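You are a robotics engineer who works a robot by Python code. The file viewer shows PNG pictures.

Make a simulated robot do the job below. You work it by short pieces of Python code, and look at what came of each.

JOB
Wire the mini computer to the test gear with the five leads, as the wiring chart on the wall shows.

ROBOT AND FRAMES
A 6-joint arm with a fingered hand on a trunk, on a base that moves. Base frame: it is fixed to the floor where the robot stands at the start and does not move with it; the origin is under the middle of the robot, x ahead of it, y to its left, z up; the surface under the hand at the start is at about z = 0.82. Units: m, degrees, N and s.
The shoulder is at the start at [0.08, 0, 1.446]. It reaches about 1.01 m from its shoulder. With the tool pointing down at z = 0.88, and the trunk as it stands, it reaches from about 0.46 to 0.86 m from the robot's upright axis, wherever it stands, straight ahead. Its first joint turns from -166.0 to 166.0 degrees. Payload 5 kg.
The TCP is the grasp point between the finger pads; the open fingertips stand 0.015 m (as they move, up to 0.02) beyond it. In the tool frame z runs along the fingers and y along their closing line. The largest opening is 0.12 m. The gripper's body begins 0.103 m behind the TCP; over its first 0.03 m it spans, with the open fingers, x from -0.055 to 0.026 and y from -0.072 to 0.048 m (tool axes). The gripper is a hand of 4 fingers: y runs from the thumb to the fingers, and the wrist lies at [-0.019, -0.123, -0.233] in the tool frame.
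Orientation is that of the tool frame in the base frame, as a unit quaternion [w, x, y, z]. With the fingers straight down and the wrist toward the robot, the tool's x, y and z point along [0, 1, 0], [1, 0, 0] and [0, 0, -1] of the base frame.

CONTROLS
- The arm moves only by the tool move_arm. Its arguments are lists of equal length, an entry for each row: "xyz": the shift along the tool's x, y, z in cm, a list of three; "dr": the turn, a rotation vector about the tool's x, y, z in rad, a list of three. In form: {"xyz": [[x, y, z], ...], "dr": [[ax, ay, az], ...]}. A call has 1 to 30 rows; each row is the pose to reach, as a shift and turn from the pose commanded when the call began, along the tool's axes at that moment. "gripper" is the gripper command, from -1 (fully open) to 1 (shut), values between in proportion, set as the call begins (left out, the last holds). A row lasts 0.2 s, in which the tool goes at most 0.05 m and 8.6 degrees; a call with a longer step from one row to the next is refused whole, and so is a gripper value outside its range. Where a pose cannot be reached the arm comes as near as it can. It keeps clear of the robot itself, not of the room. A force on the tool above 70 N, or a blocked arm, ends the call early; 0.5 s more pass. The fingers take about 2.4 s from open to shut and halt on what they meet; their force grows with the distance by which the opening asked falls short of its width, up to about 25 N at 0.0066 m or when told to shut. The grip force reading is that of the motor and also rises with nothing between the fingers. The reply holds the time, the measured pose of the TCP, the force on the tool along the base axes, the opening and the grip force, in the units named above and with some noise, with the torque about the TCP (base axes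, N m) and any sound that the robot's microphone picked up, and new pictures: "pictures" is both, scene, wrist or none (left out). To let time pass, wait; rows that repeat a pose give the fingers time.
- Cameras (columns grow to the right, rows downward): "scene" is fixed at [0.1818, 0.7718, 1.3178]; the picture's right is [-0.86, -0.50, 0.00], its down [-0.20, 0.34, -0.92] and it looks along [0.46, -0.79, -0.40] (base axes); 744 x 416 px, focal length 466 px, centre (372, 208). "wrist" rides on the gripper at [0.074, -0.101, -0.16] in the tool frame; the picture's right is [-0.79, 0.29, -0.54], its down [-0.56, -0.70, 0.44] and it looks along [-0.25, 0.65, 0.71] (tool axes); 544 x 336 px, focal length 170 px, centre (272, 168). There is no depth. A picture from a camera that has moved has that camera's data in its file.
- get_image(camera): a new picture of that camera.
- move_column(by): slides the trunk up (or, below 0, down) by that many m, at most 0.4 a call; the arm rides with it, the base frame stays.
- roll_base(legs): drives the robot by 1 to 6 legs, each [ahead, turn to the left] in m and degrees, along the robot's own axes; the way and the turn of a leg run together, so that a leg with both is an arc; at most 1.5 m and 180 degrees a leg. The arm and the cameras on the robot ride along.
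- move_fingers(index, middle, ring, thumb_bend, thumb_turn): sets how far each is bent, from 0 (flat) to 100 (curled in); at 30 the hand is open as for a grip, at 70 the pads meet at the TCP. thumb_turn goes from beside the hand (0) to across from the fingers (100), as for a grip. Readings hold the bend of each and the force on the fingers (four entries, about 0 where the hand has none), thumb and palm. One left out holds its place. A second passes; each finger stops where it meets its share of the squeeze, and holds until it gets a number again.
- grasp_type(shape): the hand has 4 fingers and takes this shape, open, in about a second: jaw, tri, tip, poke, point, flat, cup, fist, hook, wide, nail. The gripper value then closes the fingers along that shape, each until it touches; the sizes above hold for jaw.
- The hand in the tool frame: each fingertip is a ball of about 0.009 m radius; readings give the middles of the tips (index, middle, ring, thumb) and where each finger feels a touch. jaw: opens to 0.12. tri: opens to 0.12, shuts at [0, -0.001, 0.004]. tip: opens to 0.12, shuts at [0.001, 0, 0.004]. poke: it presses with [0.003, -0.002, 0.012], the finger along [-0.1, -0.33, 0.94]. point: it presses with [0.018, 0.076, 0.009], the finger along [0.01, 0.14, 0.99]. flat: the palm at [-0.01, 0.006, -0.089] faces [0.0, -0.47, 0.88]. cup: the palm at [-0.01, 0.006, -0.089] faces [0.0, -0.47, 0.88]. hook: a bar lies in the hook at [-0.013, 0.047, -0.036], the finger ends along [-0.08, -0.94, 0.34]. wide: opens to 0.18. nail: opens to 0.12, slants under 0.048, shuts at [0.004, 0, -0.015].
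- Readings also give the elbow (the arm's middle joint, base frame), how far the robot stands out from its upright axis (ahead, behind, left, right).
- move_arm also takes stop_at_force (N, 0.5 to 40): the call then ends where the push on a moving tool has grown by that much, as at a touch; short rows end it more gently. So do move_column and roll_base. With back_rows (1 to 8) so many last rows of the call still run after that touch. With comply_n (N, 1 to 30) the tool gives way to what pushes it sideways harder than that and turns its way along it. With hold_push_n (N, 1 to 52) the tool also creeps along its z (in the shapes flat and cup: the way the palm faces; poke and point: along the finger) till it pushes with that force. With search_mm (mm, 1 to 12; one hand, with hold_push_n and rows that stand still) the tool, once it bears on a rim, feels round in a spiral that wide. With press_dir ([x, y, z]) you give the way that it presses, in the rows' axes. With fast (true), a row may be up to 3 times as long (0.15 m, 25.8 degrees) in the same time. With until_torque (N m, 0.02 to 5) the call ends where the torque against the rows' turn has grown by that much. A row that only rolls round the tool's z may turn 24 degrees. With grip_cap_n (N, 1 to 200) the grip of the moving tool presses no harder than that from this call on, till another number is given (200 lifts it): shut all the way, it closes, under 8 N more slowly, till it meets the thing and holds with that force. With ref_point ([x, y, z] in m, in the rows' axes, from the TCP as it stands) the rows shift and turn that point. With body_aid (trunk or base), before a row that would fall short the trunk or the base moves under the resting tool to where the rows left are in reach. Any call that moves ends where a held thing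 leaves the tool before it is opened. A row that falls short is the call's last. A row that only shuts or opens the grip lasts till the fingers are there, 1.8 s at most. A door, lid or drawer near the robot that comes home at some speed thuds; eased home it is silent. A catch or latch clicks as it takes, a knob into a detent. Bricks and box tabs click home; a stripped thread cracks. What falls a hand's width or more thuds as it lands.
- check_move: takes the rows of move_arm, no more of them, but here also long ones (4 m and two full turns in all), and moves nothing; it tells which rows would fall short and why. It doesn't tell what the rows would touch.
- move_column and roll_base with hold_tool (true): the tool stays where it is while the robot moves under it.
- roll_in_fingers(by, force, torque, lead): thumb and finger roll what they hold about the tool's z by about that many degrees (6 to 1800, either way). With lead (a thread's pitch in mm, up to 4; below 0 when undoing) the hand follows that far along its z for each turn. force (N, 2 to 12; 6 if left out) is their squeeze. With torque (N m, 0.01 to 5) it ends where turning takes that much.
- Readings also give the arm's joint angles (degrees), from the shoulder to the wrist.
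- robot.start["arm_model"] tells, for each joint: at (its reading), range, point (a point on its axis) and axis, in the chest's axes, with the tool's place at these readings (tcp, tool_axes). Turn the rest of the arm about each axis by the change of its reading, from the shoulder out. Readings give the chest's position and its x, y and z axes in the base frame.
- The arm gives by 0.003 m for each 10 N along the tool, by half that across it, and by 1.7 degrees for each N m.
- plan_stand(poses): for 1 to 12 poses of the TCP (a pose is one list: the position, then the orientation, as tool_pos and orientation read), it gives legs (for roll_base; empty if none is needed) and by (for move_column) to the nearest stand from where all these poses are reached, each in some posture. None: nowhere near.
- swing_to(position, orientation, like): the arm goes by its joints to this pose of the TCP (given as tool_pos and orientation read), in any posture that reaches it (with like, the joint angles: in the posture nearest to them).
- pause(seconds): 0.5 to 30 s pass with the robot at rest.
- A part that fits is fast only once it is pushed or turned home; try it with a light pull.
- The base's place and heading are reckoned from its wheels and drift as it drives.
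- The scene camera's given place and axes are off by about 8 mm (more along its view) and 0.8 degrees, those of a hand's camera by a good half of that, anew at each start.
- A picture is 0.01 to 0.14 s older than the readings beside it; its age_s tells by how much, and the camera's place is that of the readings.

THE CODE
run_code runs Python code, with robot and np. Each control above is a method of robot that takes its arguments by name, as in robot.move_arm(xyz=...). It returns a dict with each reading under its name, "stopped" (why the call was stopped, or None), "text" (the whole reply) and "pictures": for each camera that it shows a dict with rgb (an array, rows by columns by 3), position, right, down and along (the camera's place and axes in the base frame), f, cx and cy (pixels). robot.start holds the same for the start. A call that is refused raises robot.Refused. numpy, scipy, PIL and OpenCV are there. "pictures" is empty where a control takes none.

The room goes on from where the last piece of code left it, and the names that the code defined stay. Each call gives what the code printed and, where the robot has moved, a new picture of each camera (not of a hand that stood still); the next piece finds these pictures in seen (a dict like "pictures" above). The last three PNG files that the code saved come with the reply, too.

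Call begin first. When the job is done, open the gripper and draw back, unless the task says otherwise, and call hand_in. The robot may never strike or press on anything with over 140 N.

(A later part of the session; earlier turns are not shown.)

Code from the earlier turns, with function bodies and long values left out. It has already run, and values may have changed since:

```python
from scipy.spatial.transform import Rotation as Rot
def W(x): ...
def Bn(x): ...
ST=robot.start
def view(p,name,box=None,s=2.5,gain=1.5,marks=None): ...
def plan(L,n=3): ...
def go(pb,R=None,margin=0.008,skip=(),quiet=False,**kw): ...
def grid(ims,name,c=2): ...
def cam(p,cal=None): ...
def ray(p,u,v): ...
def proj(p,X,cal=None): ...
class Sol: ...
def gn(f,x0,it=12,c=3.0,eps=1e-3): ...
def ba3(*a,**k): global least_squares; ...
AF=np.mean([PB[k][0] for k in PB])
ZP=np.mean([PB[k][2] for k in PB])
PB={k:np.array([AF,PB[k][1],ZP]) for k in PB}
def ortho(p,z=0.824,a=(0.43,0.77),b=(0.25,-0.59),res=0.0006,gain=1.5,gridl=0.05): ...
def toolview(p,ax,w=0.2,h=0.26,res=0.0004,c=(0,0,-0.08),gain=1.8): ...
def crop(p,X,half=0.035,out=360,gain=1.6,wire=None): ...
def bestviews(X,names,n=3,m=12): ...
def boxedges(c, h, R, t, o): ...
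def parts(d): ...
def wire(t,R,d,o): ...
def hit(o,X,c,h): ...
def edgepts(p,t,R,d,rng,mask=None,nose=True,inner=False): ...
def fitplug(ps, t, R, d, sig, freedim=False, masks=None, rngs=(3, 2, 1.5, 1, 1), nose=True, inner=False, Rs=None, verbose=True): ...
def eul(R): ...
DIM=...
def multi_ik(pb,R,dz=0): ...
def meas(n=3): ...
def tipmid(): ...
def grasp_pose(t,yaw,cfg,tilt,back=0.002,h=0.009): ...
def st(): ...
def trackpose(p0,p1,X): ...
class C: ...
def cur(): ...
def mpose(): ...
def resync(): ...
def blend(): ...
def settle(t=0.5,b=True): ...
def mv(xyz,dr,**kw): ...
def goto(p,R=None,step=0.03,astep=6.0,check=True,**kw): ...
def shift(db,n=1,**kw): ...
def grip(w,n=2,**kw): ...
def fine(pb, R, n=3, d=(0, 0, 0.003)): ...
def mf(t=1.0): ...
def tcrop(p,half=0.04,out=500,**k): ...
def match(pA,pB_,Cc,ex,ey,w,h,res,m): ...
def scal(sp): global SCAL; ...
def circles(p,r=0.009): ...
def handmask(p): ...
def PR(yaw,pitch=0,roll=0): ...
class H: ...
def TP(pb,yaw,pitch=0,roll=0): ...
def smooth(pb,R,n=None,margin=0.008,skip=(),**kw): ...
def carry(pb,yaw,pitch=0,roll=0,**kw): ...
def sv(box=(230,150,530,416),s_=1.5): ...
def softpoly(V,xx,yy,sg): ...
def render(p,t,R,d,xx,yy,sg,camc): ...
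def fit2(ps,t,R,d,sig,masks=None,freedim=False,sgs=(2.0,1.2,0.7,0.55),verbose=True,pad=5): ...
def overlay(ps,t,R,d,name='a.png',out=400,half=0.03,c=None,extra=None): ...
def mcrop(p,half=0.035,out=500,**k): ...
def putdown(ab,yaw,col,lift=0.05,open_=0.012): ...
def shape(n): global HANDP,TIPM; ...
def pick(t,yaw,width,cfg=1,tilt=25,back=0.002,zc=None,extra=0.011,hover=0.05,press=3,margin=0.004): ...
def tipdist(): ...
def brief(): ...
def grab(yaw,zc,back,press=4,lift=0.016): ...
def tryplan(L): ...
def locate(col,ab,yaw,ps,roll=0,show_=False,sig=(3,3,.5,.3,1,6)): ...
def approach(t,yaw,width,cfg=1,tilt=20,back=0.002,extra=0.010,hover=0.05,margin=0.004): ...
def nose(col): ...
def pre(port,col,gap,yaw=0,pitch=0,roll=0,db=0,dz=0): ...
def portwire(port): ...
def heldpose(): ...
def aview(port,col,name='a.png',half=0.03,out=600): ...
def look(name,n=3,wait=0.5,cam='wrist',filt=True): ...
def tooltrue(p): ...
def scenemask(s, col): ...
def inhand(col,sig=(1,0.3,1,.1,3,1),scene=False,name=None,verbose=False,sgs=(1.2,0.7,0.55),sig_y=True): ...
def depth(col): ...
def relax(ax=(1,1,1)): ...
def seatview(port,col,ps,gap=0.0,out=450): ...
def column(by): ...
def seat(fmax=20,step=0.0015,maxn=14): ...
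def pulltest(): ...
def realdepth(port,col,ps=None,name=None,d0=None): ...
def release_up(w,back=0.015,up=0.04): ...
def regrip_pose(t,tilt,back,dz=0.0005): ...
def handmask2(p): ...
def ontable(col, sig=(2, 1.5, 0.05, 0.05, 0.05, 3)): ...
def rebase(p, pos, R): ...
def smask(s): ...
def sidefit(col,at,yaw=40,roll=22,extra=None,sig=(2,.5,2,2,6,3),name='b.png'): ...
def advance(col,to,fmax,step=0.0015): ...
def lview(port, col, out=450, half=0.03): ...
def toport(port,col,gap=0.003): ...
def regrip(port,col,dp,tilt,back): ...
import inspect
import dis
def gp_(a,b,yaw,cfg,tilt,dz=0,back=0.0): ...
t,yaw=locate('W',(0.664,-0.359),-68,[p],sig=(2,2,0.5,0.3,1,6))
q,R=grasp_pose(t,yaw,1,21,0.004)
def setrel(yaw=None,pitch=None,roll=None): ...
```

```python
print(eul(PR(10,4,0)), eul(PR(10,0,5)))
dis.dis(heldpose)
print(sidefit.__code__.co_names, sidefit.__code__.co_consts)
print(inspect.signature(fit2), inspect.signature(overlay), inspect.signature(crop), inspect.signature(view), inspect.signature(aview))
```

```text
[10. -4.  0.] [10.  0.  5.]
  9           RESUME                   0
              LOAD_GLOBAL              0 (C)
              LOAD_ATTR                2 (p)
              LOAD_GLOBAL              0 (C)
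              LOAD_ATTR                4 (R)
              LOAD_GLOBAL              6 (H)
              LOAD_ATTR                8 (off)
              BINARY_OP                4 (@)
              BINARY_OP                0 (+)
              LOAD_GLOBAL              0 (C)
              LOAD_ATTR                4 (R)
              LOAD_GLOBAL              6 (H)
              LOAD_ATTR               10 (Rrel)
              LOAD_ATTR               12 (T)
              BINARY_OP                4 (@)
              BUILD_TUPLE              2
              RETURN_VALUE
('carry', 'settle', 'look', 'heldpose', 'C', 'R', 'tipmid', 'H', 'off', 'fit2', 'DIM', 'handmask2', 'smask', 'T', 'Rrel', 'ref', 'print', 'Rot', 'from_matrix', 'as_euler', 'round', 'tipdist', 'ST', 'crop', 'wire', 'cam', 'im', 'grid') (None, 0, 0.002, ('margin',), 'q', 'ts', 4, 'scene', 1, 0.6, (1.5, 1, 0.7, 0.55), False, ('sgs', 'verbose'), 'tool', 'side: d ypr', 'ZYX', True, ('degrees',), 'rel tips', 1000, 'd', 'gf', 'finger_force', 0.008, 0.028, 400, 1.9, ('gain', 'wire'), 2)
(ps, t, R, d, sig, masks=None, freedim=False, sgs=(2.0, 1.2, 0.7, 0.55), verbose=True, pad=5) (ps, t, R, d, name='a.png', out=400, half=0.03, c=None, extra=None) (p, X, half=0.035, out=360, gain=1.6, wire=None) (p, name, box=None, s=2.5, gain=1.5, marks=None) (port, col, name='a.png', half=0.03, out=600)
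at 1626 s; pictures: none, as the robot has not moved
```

```python
dis.dis(sidefit)
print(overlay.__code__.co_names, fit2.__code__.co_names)
```

```text
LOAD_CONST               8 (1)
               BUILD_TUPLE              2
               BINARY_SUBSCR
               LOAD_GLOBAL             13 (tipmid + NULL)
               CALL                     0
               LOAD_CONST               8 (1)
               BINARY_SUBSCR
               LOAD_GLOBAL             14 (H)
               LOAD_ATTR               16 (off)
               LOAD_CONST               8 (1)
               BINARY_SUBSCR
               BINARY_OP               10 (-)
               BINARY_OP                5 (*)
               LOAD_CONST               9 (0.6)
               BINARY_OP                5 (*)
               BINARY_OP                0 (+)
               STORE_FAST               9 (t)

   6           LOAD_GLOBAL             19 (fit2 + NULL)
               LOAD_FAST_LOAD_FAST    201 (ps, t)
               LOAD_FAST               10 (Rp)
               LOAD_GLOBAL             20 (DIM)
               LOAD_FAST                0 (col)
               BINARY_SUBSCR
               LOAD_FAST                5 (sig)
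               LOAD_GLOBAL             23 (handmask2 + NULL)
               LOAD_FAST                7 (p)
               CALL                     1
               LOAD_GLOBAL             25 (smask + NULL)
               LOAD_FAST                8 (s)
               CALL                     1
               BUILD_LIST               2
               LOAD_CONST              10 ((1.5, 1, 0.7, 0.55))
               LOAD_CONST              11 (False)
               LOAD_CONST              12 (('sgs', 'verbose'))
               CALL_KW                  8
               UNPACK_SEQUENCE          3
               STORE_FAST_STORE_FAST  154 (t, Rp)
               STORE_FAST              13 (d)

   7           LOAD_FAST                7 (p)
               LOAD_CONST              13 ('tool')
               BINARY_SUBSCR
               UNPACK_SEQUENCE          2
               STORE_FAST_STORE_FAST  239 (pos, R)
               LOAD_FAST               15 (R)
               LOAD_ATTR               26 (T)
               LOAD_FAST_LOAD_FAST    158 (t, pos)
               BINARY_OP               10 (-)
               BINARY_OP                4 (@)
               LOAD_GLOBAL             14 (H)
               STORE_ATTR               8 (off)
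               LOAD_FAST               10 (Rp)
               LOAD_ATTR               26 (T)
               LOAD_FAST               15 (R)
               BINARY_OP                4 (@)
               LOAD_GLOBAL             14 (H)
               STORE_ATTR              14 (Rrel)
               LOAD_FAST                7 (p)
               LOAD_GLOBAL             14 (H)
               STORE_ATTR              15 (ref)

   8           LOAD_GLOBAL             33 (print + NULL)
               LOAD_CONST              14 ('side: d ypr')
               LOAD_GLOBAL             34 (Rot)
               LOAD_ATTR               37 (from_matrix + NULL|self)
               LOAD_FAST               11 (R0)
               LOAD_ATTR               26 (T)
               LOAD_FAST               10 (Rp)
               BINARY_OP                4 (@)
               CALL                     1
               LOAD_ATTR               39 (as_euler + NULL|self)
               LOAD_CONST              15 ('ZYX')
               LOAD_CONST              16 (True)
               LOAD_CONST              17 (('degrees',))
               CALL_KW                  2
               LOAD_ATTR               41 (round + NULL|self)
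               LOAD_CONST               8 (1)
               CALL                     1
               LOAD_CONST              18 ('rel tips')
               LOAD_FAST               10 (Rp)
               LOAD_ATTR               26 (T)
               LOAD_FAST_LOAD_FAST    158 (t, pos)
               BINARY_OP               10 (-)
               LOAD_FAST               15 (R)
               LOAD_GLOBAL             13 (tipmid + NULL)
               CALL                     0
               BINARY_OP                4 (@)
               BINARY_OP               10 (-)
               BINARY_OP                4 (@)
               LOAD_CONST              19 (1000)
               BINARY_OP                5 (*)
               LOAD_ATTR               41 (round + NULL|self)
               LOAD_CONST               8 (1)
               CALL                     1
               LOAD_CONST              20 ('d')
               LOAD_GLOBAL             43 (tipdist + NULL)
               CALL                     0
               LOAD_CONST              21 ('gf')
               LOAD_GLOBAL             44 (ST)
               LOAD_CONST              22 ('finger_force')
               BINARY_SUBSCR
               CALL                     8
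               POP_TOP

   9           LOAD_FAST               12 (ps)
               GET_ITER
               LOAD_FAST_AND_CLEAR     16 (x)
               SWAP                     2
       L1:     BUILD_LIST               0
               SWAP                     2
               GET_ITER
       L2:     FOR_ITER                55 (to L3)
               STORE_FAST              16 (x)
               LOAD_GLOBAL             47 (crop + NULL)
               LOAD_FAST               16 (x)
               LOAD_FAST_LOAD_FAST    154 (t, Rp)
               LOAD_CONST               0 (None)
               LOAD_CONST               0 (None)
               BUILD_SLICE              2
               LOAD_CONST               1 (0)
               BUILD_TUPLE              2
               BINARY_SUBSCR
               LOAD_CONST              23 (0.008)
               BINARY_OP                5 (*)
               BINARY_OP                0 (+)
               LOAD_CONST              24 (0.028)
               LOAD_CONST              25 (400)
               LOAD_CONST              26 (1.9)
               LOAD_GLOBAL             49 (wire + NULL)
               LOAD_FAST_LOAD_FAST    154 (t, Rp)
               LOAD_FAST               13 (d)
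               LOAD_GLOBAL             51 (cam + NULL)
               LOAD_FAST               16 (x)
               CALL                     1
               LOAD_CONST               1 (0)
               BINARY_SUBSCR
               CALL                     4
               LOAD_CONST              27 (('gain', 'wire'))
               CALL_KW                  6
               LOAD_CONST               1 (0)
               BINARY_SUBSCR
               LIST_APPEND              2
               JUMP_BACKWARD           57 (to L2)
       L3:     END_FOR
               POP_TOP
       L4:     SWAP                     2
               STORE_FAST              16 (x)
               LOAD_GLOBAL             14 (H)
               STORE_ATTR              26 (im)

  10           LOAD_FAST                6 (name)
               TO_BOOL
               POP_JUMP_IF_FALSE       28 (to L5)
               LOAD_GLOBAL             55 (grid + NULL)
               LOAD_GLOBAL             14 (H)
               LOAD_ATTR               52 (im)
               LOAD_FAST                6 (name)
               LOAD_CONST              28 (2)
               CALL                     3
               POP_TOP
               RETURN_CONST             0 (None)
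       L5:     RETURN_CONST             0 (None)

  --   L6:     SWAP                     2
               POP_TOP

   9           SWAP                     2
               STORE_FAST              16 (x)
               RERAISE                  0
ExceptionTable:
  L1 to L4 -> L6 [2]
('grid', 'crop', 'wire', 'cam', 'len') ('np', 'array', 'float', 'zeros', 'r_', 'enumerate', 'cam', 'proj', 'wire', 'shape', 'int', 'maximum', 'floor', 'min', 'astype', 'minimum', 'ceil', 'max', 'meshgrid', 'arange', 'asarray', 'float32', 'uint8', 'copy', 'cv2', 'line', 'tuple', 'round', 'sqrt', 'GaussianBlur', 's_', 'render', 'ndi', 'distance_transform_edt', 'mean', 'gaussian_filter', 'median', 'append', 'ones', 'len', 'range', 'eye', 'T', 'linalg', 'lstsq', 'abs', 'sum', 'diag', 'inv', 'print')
at 1626 s; pictures: none, as the robot has not moved
```

```python
def setrel(yaw=None,pitch=None,roll=None):
    p_,R_=heldpose(); e=eul(R_)
    y=e[0] if yaw is None else yaw; pt=e[1] if pitch is None else pitch; r=e[2] if roll is None else roll
    H.Rrel=PR(y,-pt,r).T@C.R
print(eul(heldpose()[1]))
pw=look('q',3); ps_=look('ts',6,cam='scene')
pos,Rt=pw['tool']
def tryfit(pitch,rel,yaw=45,roll=12,sig=(1,.4,1.0,.03,5,3)):
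    Rp=PR(yaw,-pitch,roll)
    t0=pos+Rt@tipmid()+Rp@(np.array(rel)/1000)
    t1,R1,d=fit2([pw,ps_],t0,Rp,DIM['W'],sig,[handmask2(pw),smask(ps_)],sgs=(1.2,1,0.7,0.55),verbose=True)
    print(pitch,'->',eul(R1).round(1),(R1.T@(t1-pos-Rt@tipmid())*1000).round(1))
    ims=[crop(x,pos+Rt@tipmid()+Rp[:,0]*0.012,0.028,400,gain=1.7,wire=wire(t1,R1,d,cam(x)[0]))[0] for x in (pw,ps_)]
    return t1,R1,ims
out=[];res_=[]
for pt in (5,15,22):
    t1,R1,ims=tryfit(pt,(4,0,-4.5)); out+=ims; res_.append((t1,R1))
grid(out,'b.png',2)
```

```text
[ 46.9979 -13.2892  11.5108]
fit rms 0.55 dx [ 1.   0.   0.1  0.   4.7 -3.6] sd [0.12 0.21 0.32 0.03 1.47 0.91]
5 -> [42.4 10.3 11.7] [ 5.4  0.4 -4. ]
fit rms 0.52 dx [ 1.8 -0.1  0.3  0.  -0.3 -3.9] sd [0.09 0.18 0.28 0.03 0.91 0.6 ]
15 -> [40.9 15.5 10.9] [ 5.8  0.3 -4.2]
fit rms 0.52 dx [ 2.3  0.   1.   0.  -6.9 -2.6] sd [0.11 0.19 0.28 0.03 0.95 0.62]
22 -> [40.9 15.7 10.7] [ 5.8  0.3 -4.2]
at 1627 s; pictures: scene, wrist, b.png
```

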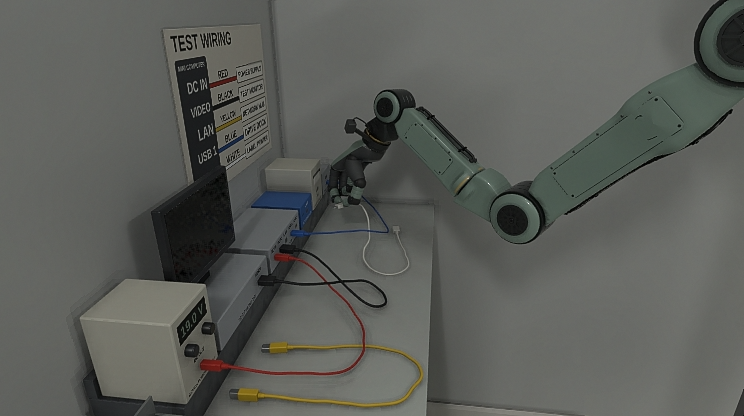

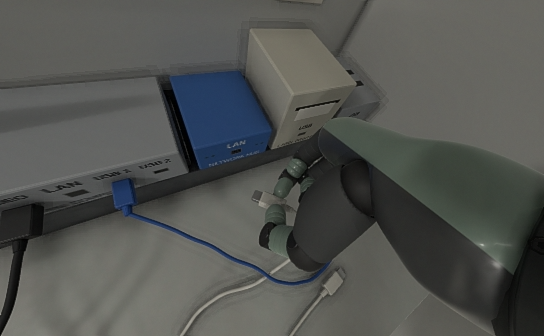

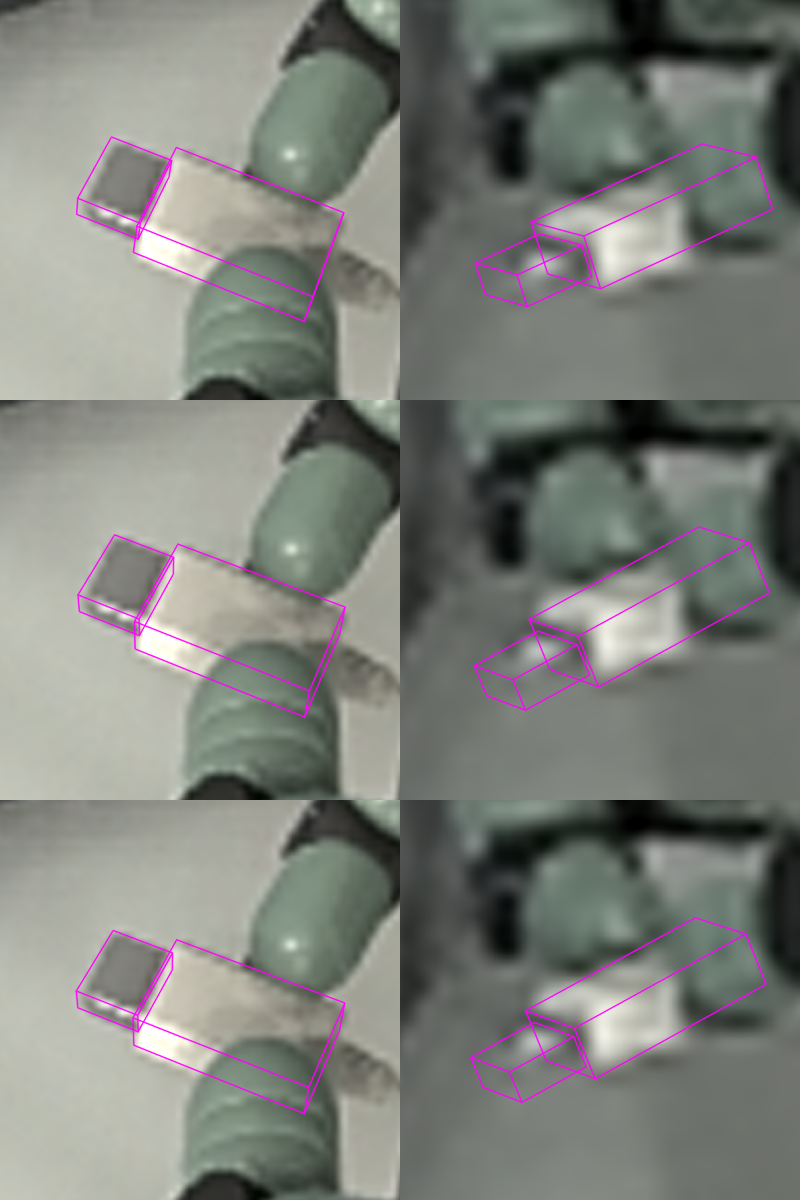

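```python
t1,R1=res_[0]
H.off=Rt.T@(t1-pos); H.Rrel=R1.T@Rt; H.ref=pw
print(eul(heldpose()[1]))
r=sidefit('W',(0.685,-0.30,0.91),yaw=25,roll=8,sig=(.7,.3,.8,.03,3,1.5))
print(H.off*1000)
```

```text
[42.4377 10.3167 11.6586]
side: d ypr [1.7 8.2 0.1] rel tips [ 7.6 -0.1 -0.8] d 30.5 gf 11.5
[ 10.5115  -2.8325 -10.1734]
at 1630 s; pictures: scene, wrist, b.png
```

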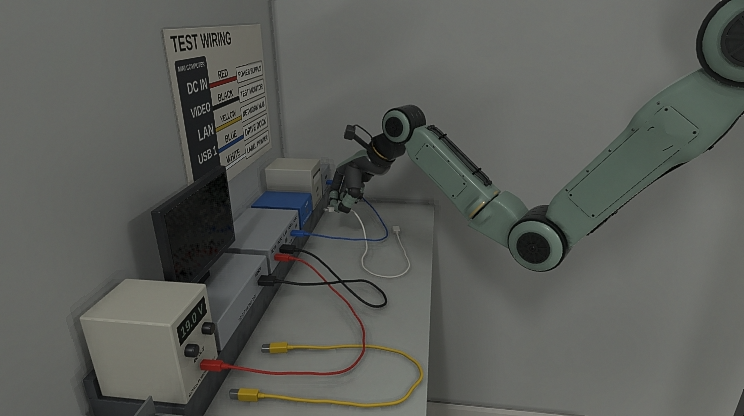

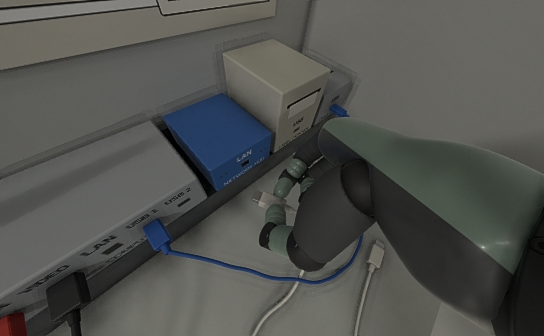

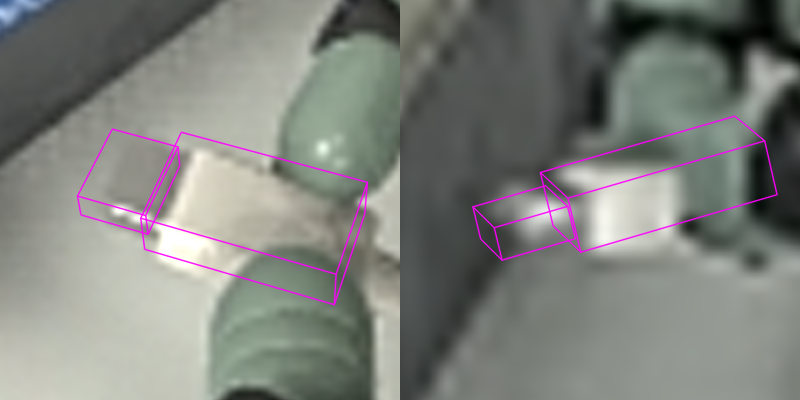

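```python
t1,R1=res_[0]
H.off=Rt.T@(t1-pos); H.Rrel=R1.T@Rt; H.ref=pw
H0=(H.off.copy(),H.Rrel.copy())
carry((0.685,-0.29,0.91),0,margin=0.004); settle()
pw2=look('q',3); ps2=look('ts',8,cam='scene')
pos2,Rt2=pw2['tool']
tc=pos2+Rt2@H.off; Rc=Rt2@H.Rrel.T
ims=[]
for x in (pw2,ps2):
    ims.append(crop(x,tc,0.035,560,gain=1.5)[0])
    ims.append(crop(x,tc,0.035,560,gain=1.5,wire=wire(tc,Rc,DIM['W'],cam(x)[0]))[0])
grid(ims,'b.png',2)
```

```text
at 1634 s; pictures: scene, wrist, b.png
```

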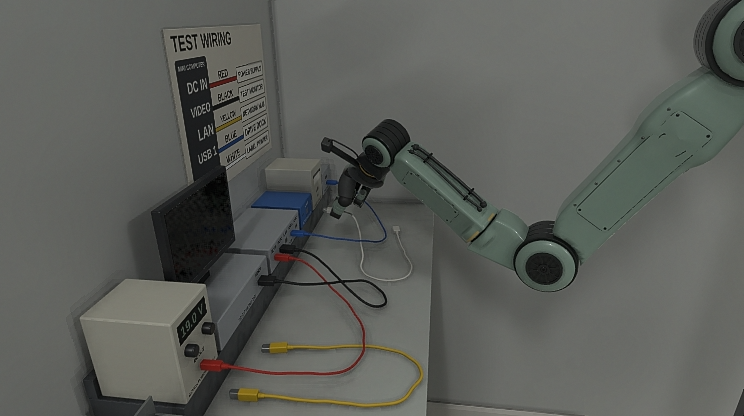

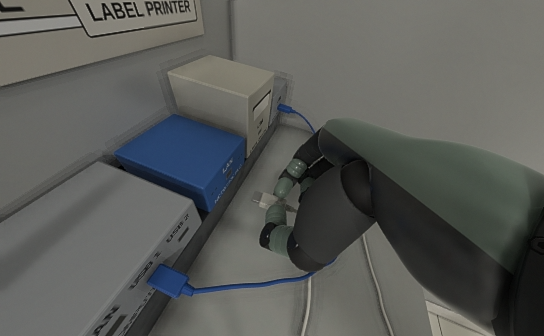

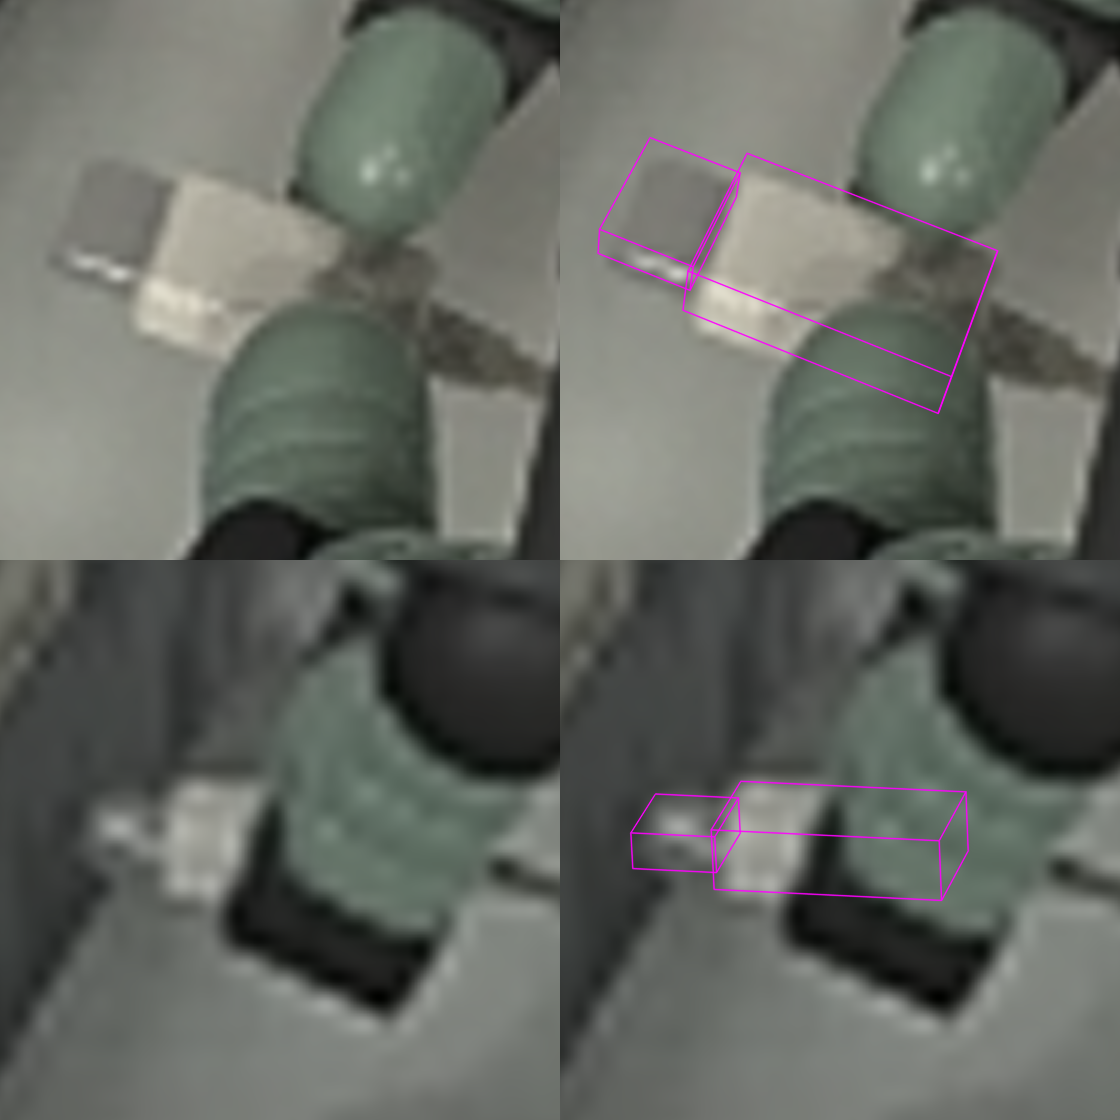

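```python
def ov2(ps,tc,Rc,col,half=0.03,out=500,gain=1.5):
    return [crop(x,tc+Rc[:,0]*0.004,half,out,gain=gain,wire=wire(tc,Rc,DIM[col],cam(x)[0]))[0] for x in ps]
t2,R2,d=fit2([pw2],tc+Rc@np.array([-0.001,0.001,-0.0002]),Rc,DIM['W'],(1,1,.05,.03,.05,1.5),[handmask2(pw2)],sgs=(1,0.7,0.55))
print(Rc.T@(t2-tc)*1000, eul(R2))
grid(ov2([pw2,ps2],t2,R2,'W'),'b.png',2)
```

```text
fit rms 0.52 dx [ 6.   0.2 -0.   0.   0.  -4. ] sd [0.12 0.13 0.05 0.03 0.05 0.71]
[ 4.9595  1.247  -0.2068] [-4.386  -0.0576  0.1376]
at 1634 s; pictures: b.png
```

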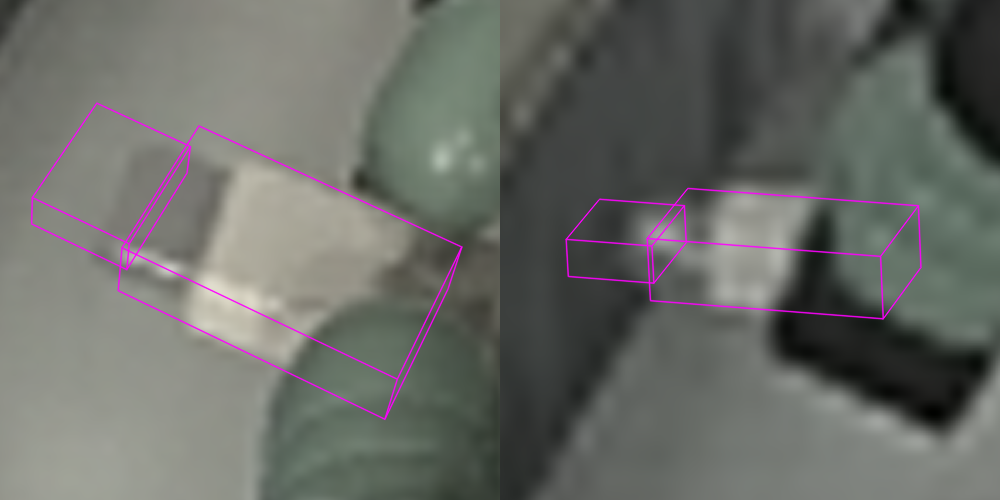

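```python
ims=[]
for dd,dy in [((-0.0012,0.0010,-0.0002),0),((-0.0012,0.0008,-0.0002),1.5)]:
    t2=tc+Rc@np.array(dd); R2=Rc@Rot.from_euler('z',dy,degrees=True).as_matrix()
    ims+=ov2([pw2,ps2],t2,R2,'W',half=0.026,out=520)
grid(ims,'b.png',2)
```

```text
at 1634 s; pictures: b.png
```

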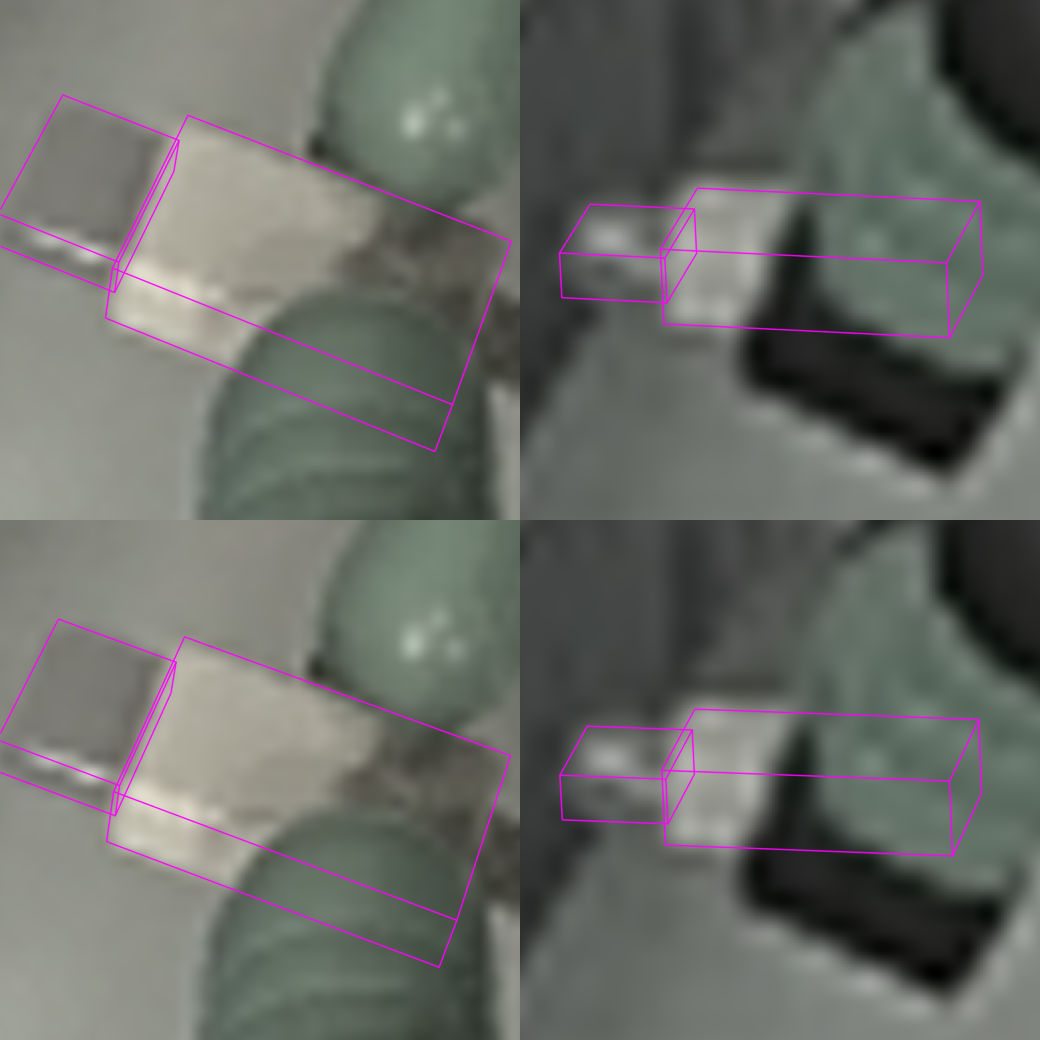

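```python
t2=tc+Rc@np.array((-0.0012,0.0010,-0.0001))
H.off=Rt2.T@(t2-pos2); H.Rrel=Rc.T@Rt2; H.ref=pw2
plan([pre('prn','W',0.03),pre('prn','W',-0.010)],5)
p_,R_=pre('prn','W',0.03); smooth(p_,R_,margin=0.004)
ims=toport('prn','W')
grid(ims,'a.png',len(ims))
```

```text
[ 0.698 -0.424  0.884] [  7.  32.   0.  86. -20. -76.  64.] err 0.0 [(0.047, 'index', 'low'), (0.047, 'index', 'prn'), (0.048, 'index', 'dock'), (0.048, 'tips', 'low'), (0.048, 'tips', 'prn')]
[ 0.738 -0.424  0.884] [  5.  36.   0.  77. -21. -73.  67.] err 0.0 [(0.007, 'index', 'low'), (0.007, 'index', 'prn'), (0.008, 'index', 'dock'), (0.008, 'tips', 'low'), (0.008, 'tips', 'prn')]
pB [ 0.7269 -0.4235  0.8842] tipz 78.3 F [ 0.7 -0.4 -0.5] d 30.4 gf 11.4 ff 10.1 10.5 mid [  3.9  -3.1 -15. ]
at 1646 s; pictures: scene, wrist, a.png
```

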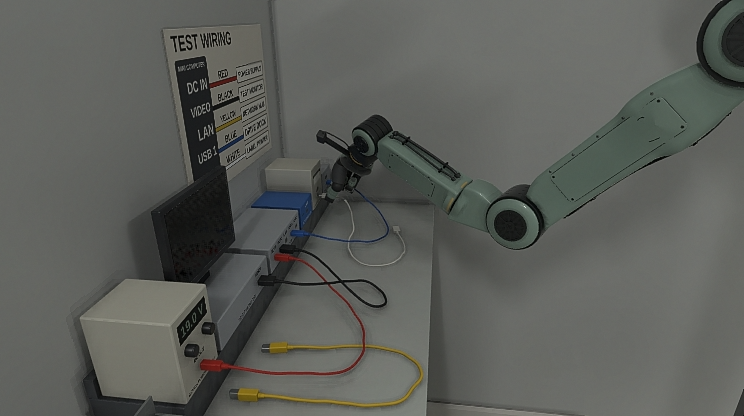

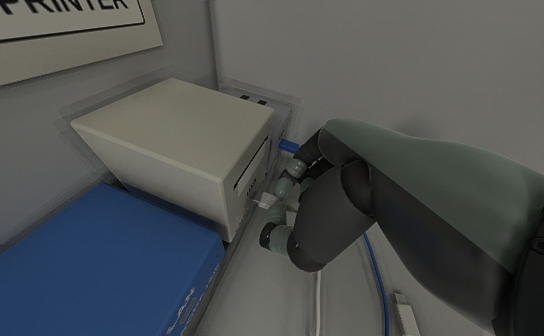

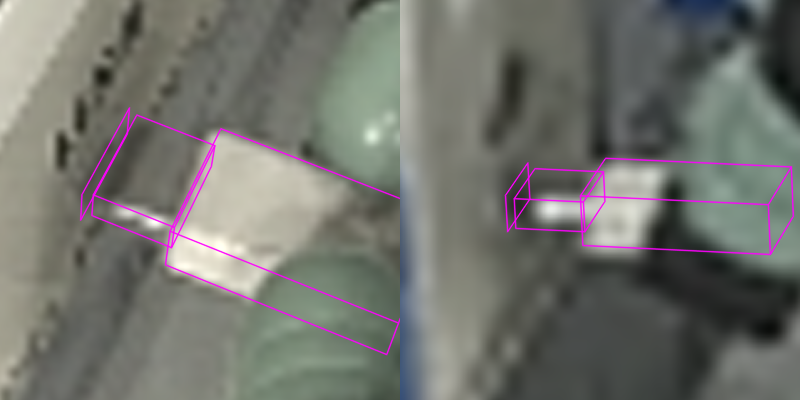

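```python
advance('W',5,4.5)
ims=lview('prn','W')
grid(ims,'lv.png',len(ims))
print(mf())
```

```text
[(0.5, (0.1, 0.1, -0.3)), (2.0, (-1.8, -0.5, -0.6)), (3.5, (-2.2, -1.3, -0.3)), (5.0, (-4.9, -2.7, -0.7))]
hand says depth 3.9
[-6.2662 -1.9235 -0.82  ]
at 1652 s; pictures: scene, wrist, lv.png
```

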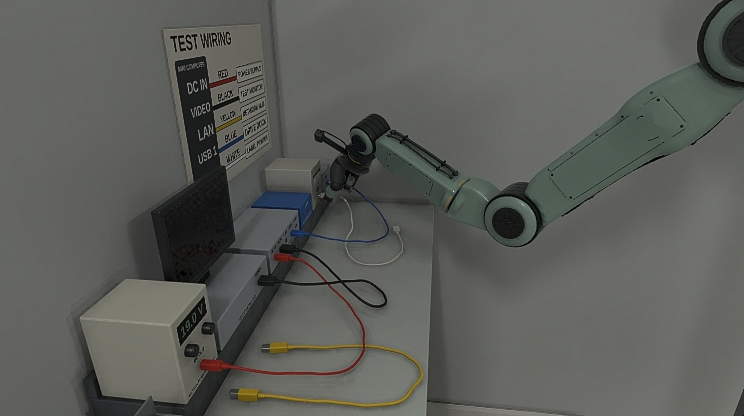

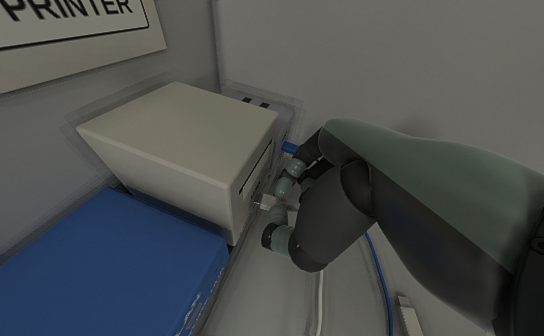

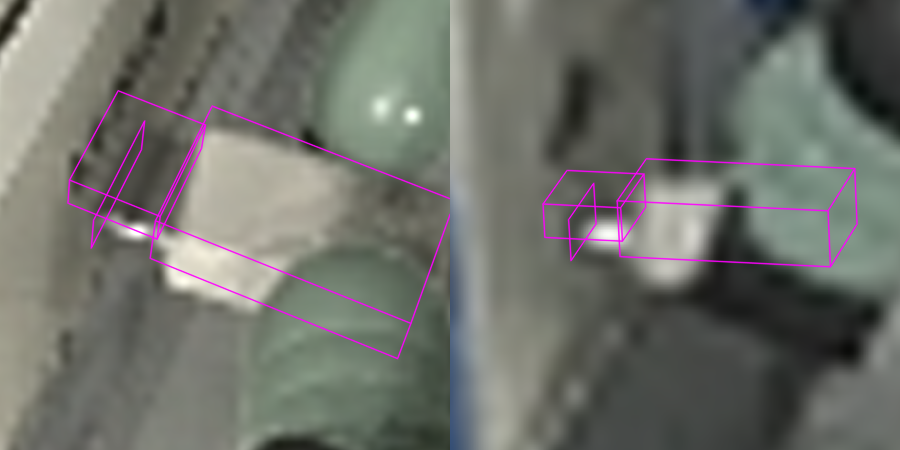

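```python
shift((0,-0.0007,0),2); print(mf())
advance('W',7.5,8)
ims=lview('prn','W')
grid(ims,'lv.png',len(ims))
print(mf())
```

```text
[-5.8108 -1.7838 -1.03  ]
[(6.5, (-6.8, -1.8, -0.5)), (8.0, (-8.5, -0.3, 0.1))]
hand says depth 4.8
[-8.8154 -0.1175  0.21  ]
at 1657 s; pictures: scene, wrist, lv.png
```

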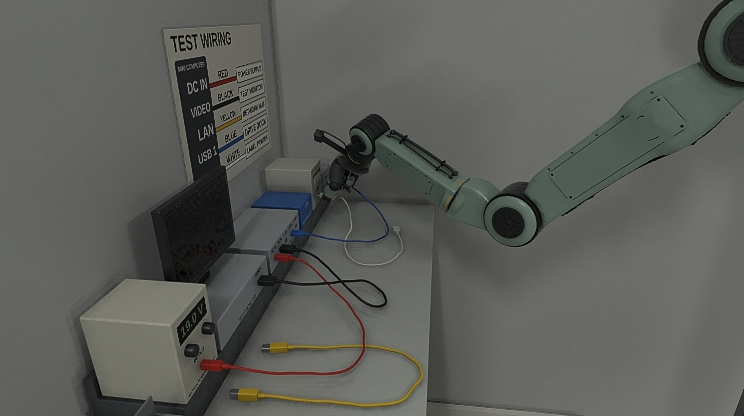

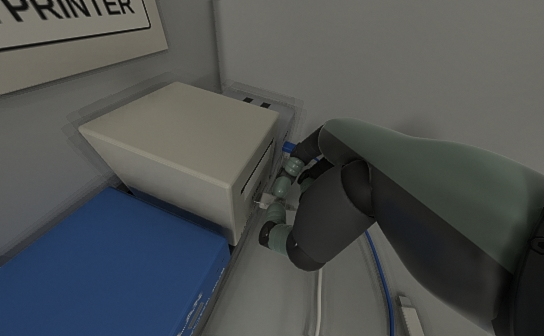

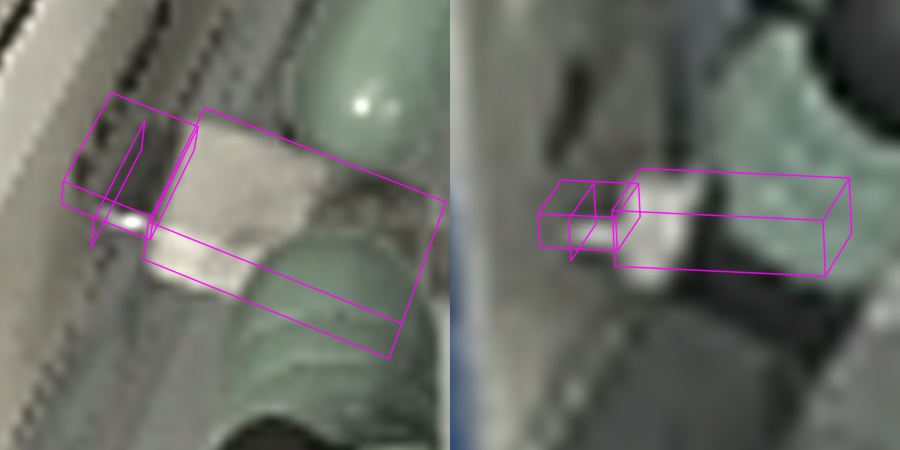

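```python
relax(); resync()
release_up(0.022)
brief()
p=look('s1'); s=look('s2',cam='scene')
ims=seatview('prn','W',[p,s],gap=0.005)
grid(ims,'a.png',len(ims))
dis.dis(regrip) if False else None
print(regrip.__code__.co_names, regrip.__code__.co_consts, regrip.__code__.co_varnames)
```

```text
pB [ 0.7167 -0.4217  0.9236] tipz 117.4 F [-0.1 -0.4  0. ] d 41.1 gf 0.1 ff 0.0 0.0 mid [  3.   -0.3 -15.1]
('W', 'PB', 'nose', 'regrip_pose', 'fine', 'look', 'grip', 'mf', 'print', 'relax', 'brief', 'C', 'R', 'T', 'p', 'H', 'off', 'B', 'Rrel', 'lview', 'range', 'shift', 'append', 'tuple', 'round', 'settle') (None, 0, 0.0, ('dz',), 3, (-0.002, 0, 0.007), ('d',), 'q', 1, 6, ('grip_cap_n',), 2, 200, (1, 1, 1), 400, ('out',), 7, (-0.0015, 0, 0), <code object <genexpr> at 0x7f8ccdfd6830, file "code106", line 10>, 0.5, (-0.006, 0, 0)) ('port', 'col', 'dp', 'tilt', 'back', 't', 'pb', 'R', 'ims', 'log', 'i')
at 1666 s; pictures: scene, wrist, a.png
```

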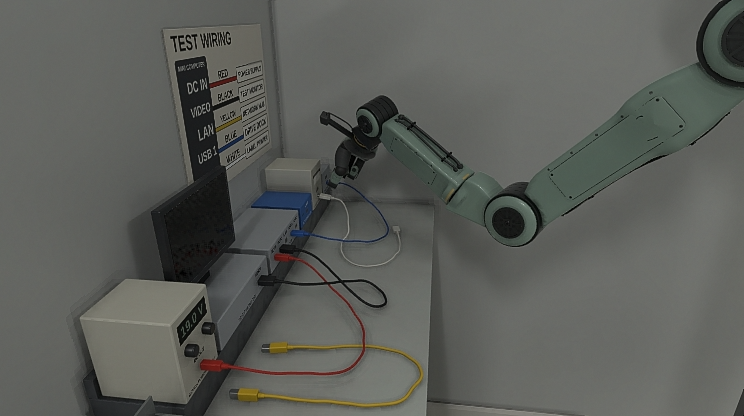

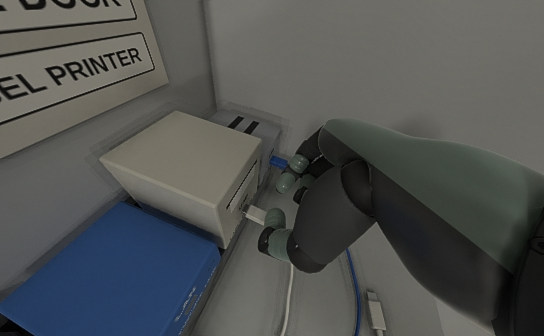

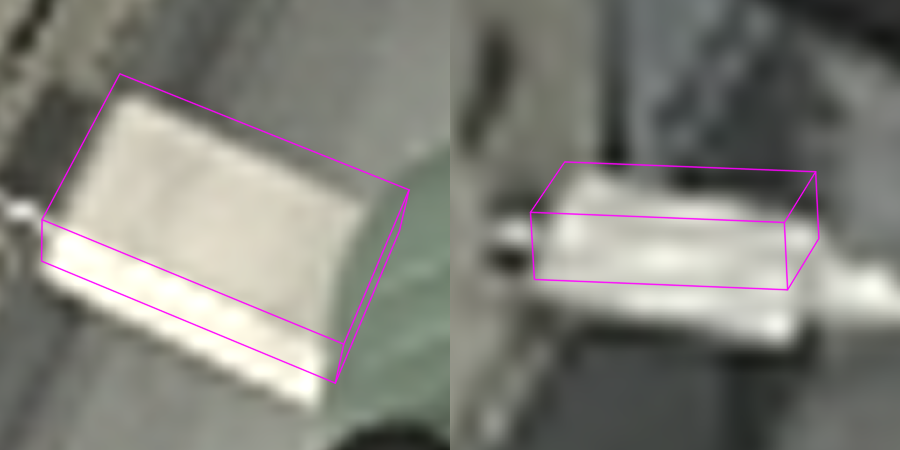

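```python
def halfpose(port,col,dp,pitch,yaw=0,dz=0,db=0):
    d=DIM[col]; Rp=PR(yaw,-pitch,0)
    mouth=W(np.array([AF,PB[port]+db,ZP+dz]) if np.isscalar(PB[port]) else np.array(PB[port])+np.array([0,db,dz]))
    return mouth+Rp[:,0]*(dp-(d[0]/2+d[3])/1000),Rp
print(PB['prn'])
ims=[]
for pt,dz in ((-4,-0.0004),(-7,-0.0004)):
    t2,R2=halfpose('prn','W',0.0048,pt,0,dz)
    ims+=ov2([p,s],t2,R2,'W',half=0.028,out=480,gain=1.2)
grid(ims,'b.png',2)
```

```text
[ 0.7528 -0.4189  0.8957]
at 1666 s; pictures: b.png
```

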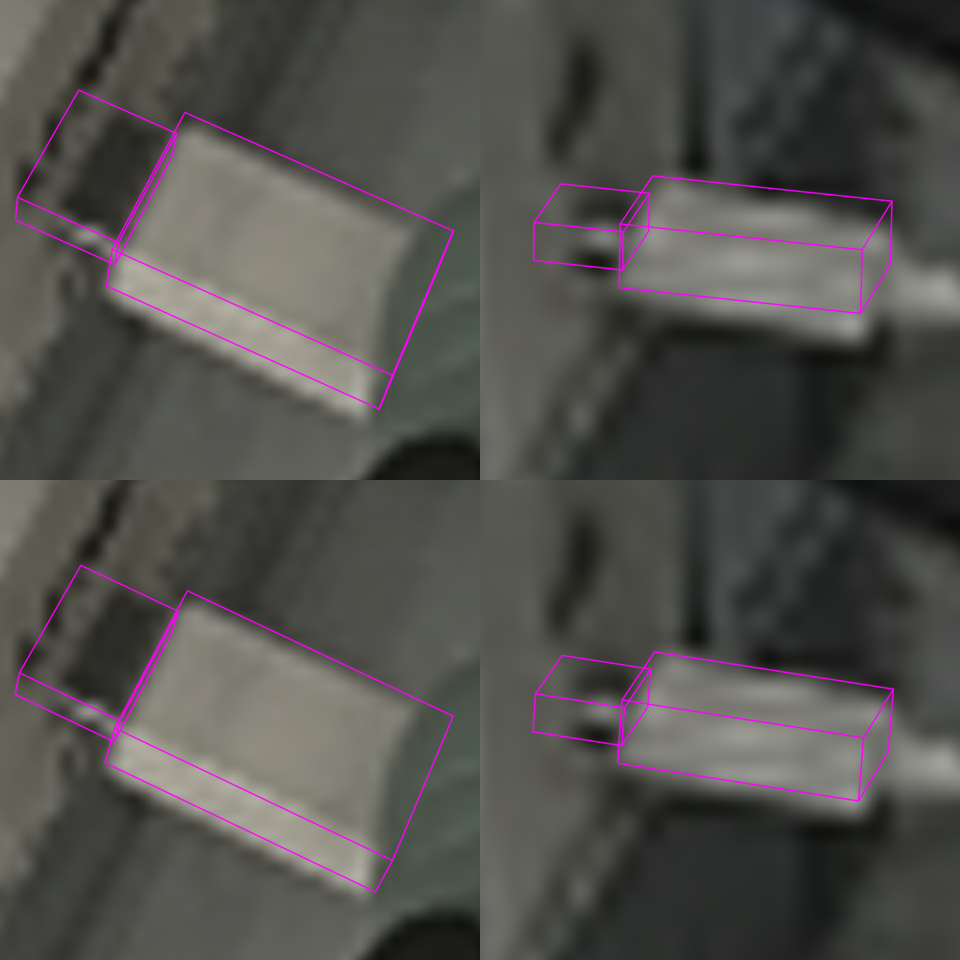

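```python
t2,R2=halfpose('prn','W',0.0048,-7,0,-0.0004)
shift((-0.02,0.01,0.03),3)
shape('tip'); grip(0.023,3)
pb_,R_=regrip_pose(t2,33,0.005,dz=-0.0006)
plan([(pb_,R_)],6)
go(pb_+np.array([-0.018,0,0.035]),R_,quiet=True,margin=0.003)
go(pb_+np.array([-0.004,0,0.014]),R_,quiet=True,margin=0.002); settle()
fine(pb_,R_,3,d=(-0.002,0,0.007))
brief()
p=look('q'); s=look('ts',cam='scene')
grid(ov2([p,s],t2,R2,'W',half=0.035,out=480),'b.png',2)
```

```text
[ 0.726 -0.419  0.896] [  6.  33.   0.  84. -20. -73.  72.] err 0.0 [(0.015, 'tips', 'low'), (0.015, 'tips', 'prn'), (0.02, 'index', 'low'), (0.02, 'index', 'prn'), (0.02, 'thumb', 'low'), (0.02, 'thumb', 'prn')]
pB [ 0.7261 -0.4195  0.8956] tipz 71.6 F [-0.2 -0.2  0. ] d 41.1 gf 0.3 ff 0.0 0.1 mid [ 0.6 -0.7  4. ]
at 1677 s; pictures: scene, wrist, b.png
```

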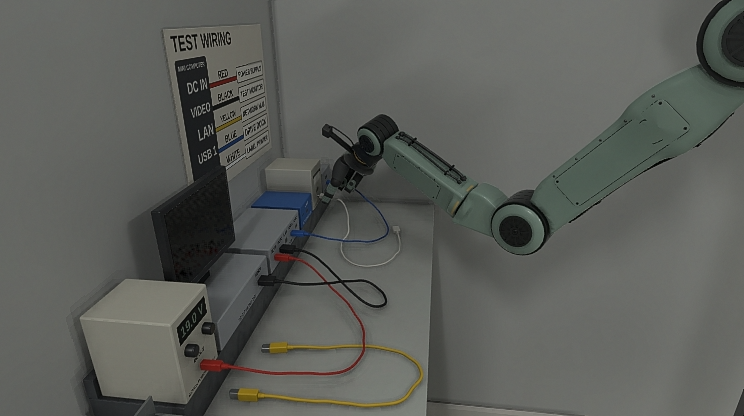

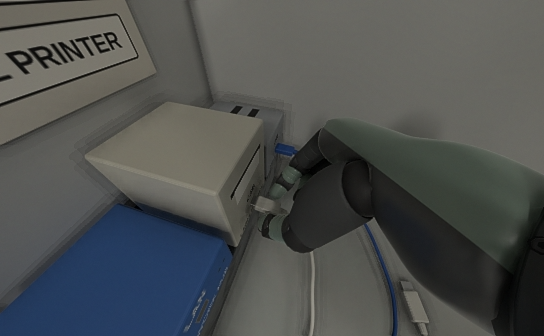

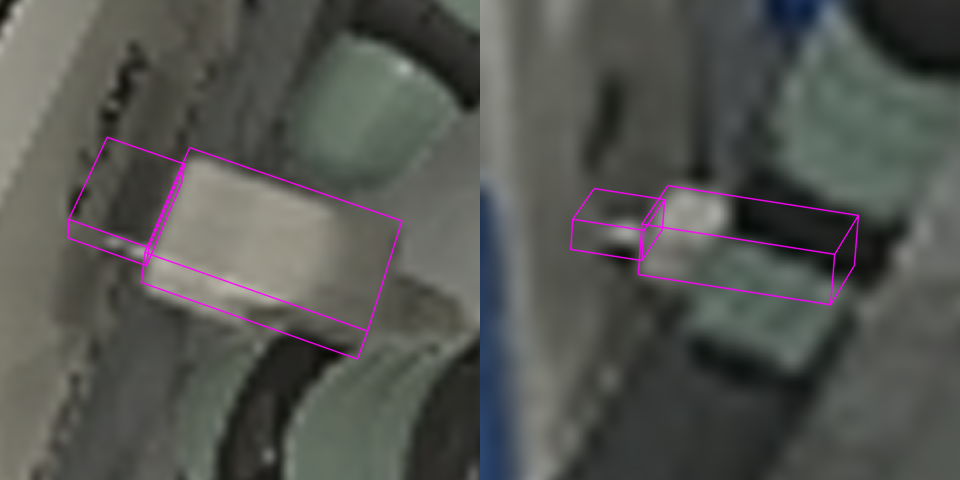

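```python
grip(0,6,grip_cap_n=6); print(mf()); brief()
grip(0,2,grip_cap_n=200); print(mf()); brief()
p=look('q'); s=look('ts',cam='scene')
pos3,Rt3=p['tool']
H.off=Rt3.T@(t2-pos3); H.Rrel=R2.T@Rt3; H.ref=p
print(H.off*1000, tipmid()*1000)
ims=ov2([p,s],t2,R2,'W',half=0.03,out=480)
log=[]
for i in range(7):
    shift((-0.0015,0,0.0),1); log.append(tuple(np.round(mf(),1)))
print(log)
shift((-0.012,0,0),2); settle()
p=look('q'); s=look('ts',cam='scene')
pos3,Rt3=p['tool']
ims+=ov2([p,s],pos3+Rt3@H.off,Rt3@H.Rrel.T,'W',half=0.03,out=480)
grid(ims,'b.png',2); brief()
```

```text
[-0.217   0.0769  0.08  ]
pB [ 0.7267 -0.4197  0.8953] tipz 71.5 F [-0.2  0.1  0.1] d 30.4 gf 6.0 ff 5.2 5.2 mid [ 0.8 -1.   4. ]
[-0.092 -0.308  0.14 ]
pB [ 0.7267 -0.4197  0.8953] tipz 71.7 F [-0.1 -0.3  0.1] d 29.2 gf 25.0 ff 23.0 22.5 mid [ 1.  -0.3  3.8]
[ 5.045  -1.2001  6.2473] [ 0.2 -0.4  3.5]
[(np.float64(0.2), np.float64(0.1), np.float64(0.0)), (np.float64(-0.1), np.float64(0.1), np.float64(0.2)), (np.float64(0.3), np.float64(-0.0), np.float64(0.1)), (np.float64(-0.0), np.float64(0.3), np.float64(-0.3)), (np.float64(0.2), np.float64(-0.1), np.float64(0.3)), (np.float64(0.0), np.float64(-0.0), np.float64(-0.0)), (np.float64(-0.1), np.float64(-0.2), np.float64(-0.1))]
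pB [ 0.7036 -0.42    0.8954] tipz 72.3 F [0.1 0.3 0. ] d 29.6 gf 25.4 ff 22.8 22.8 mid [ 0.8 -0.5  3. ]
at 1697 s; pictures: scene, wrist, b.png
```

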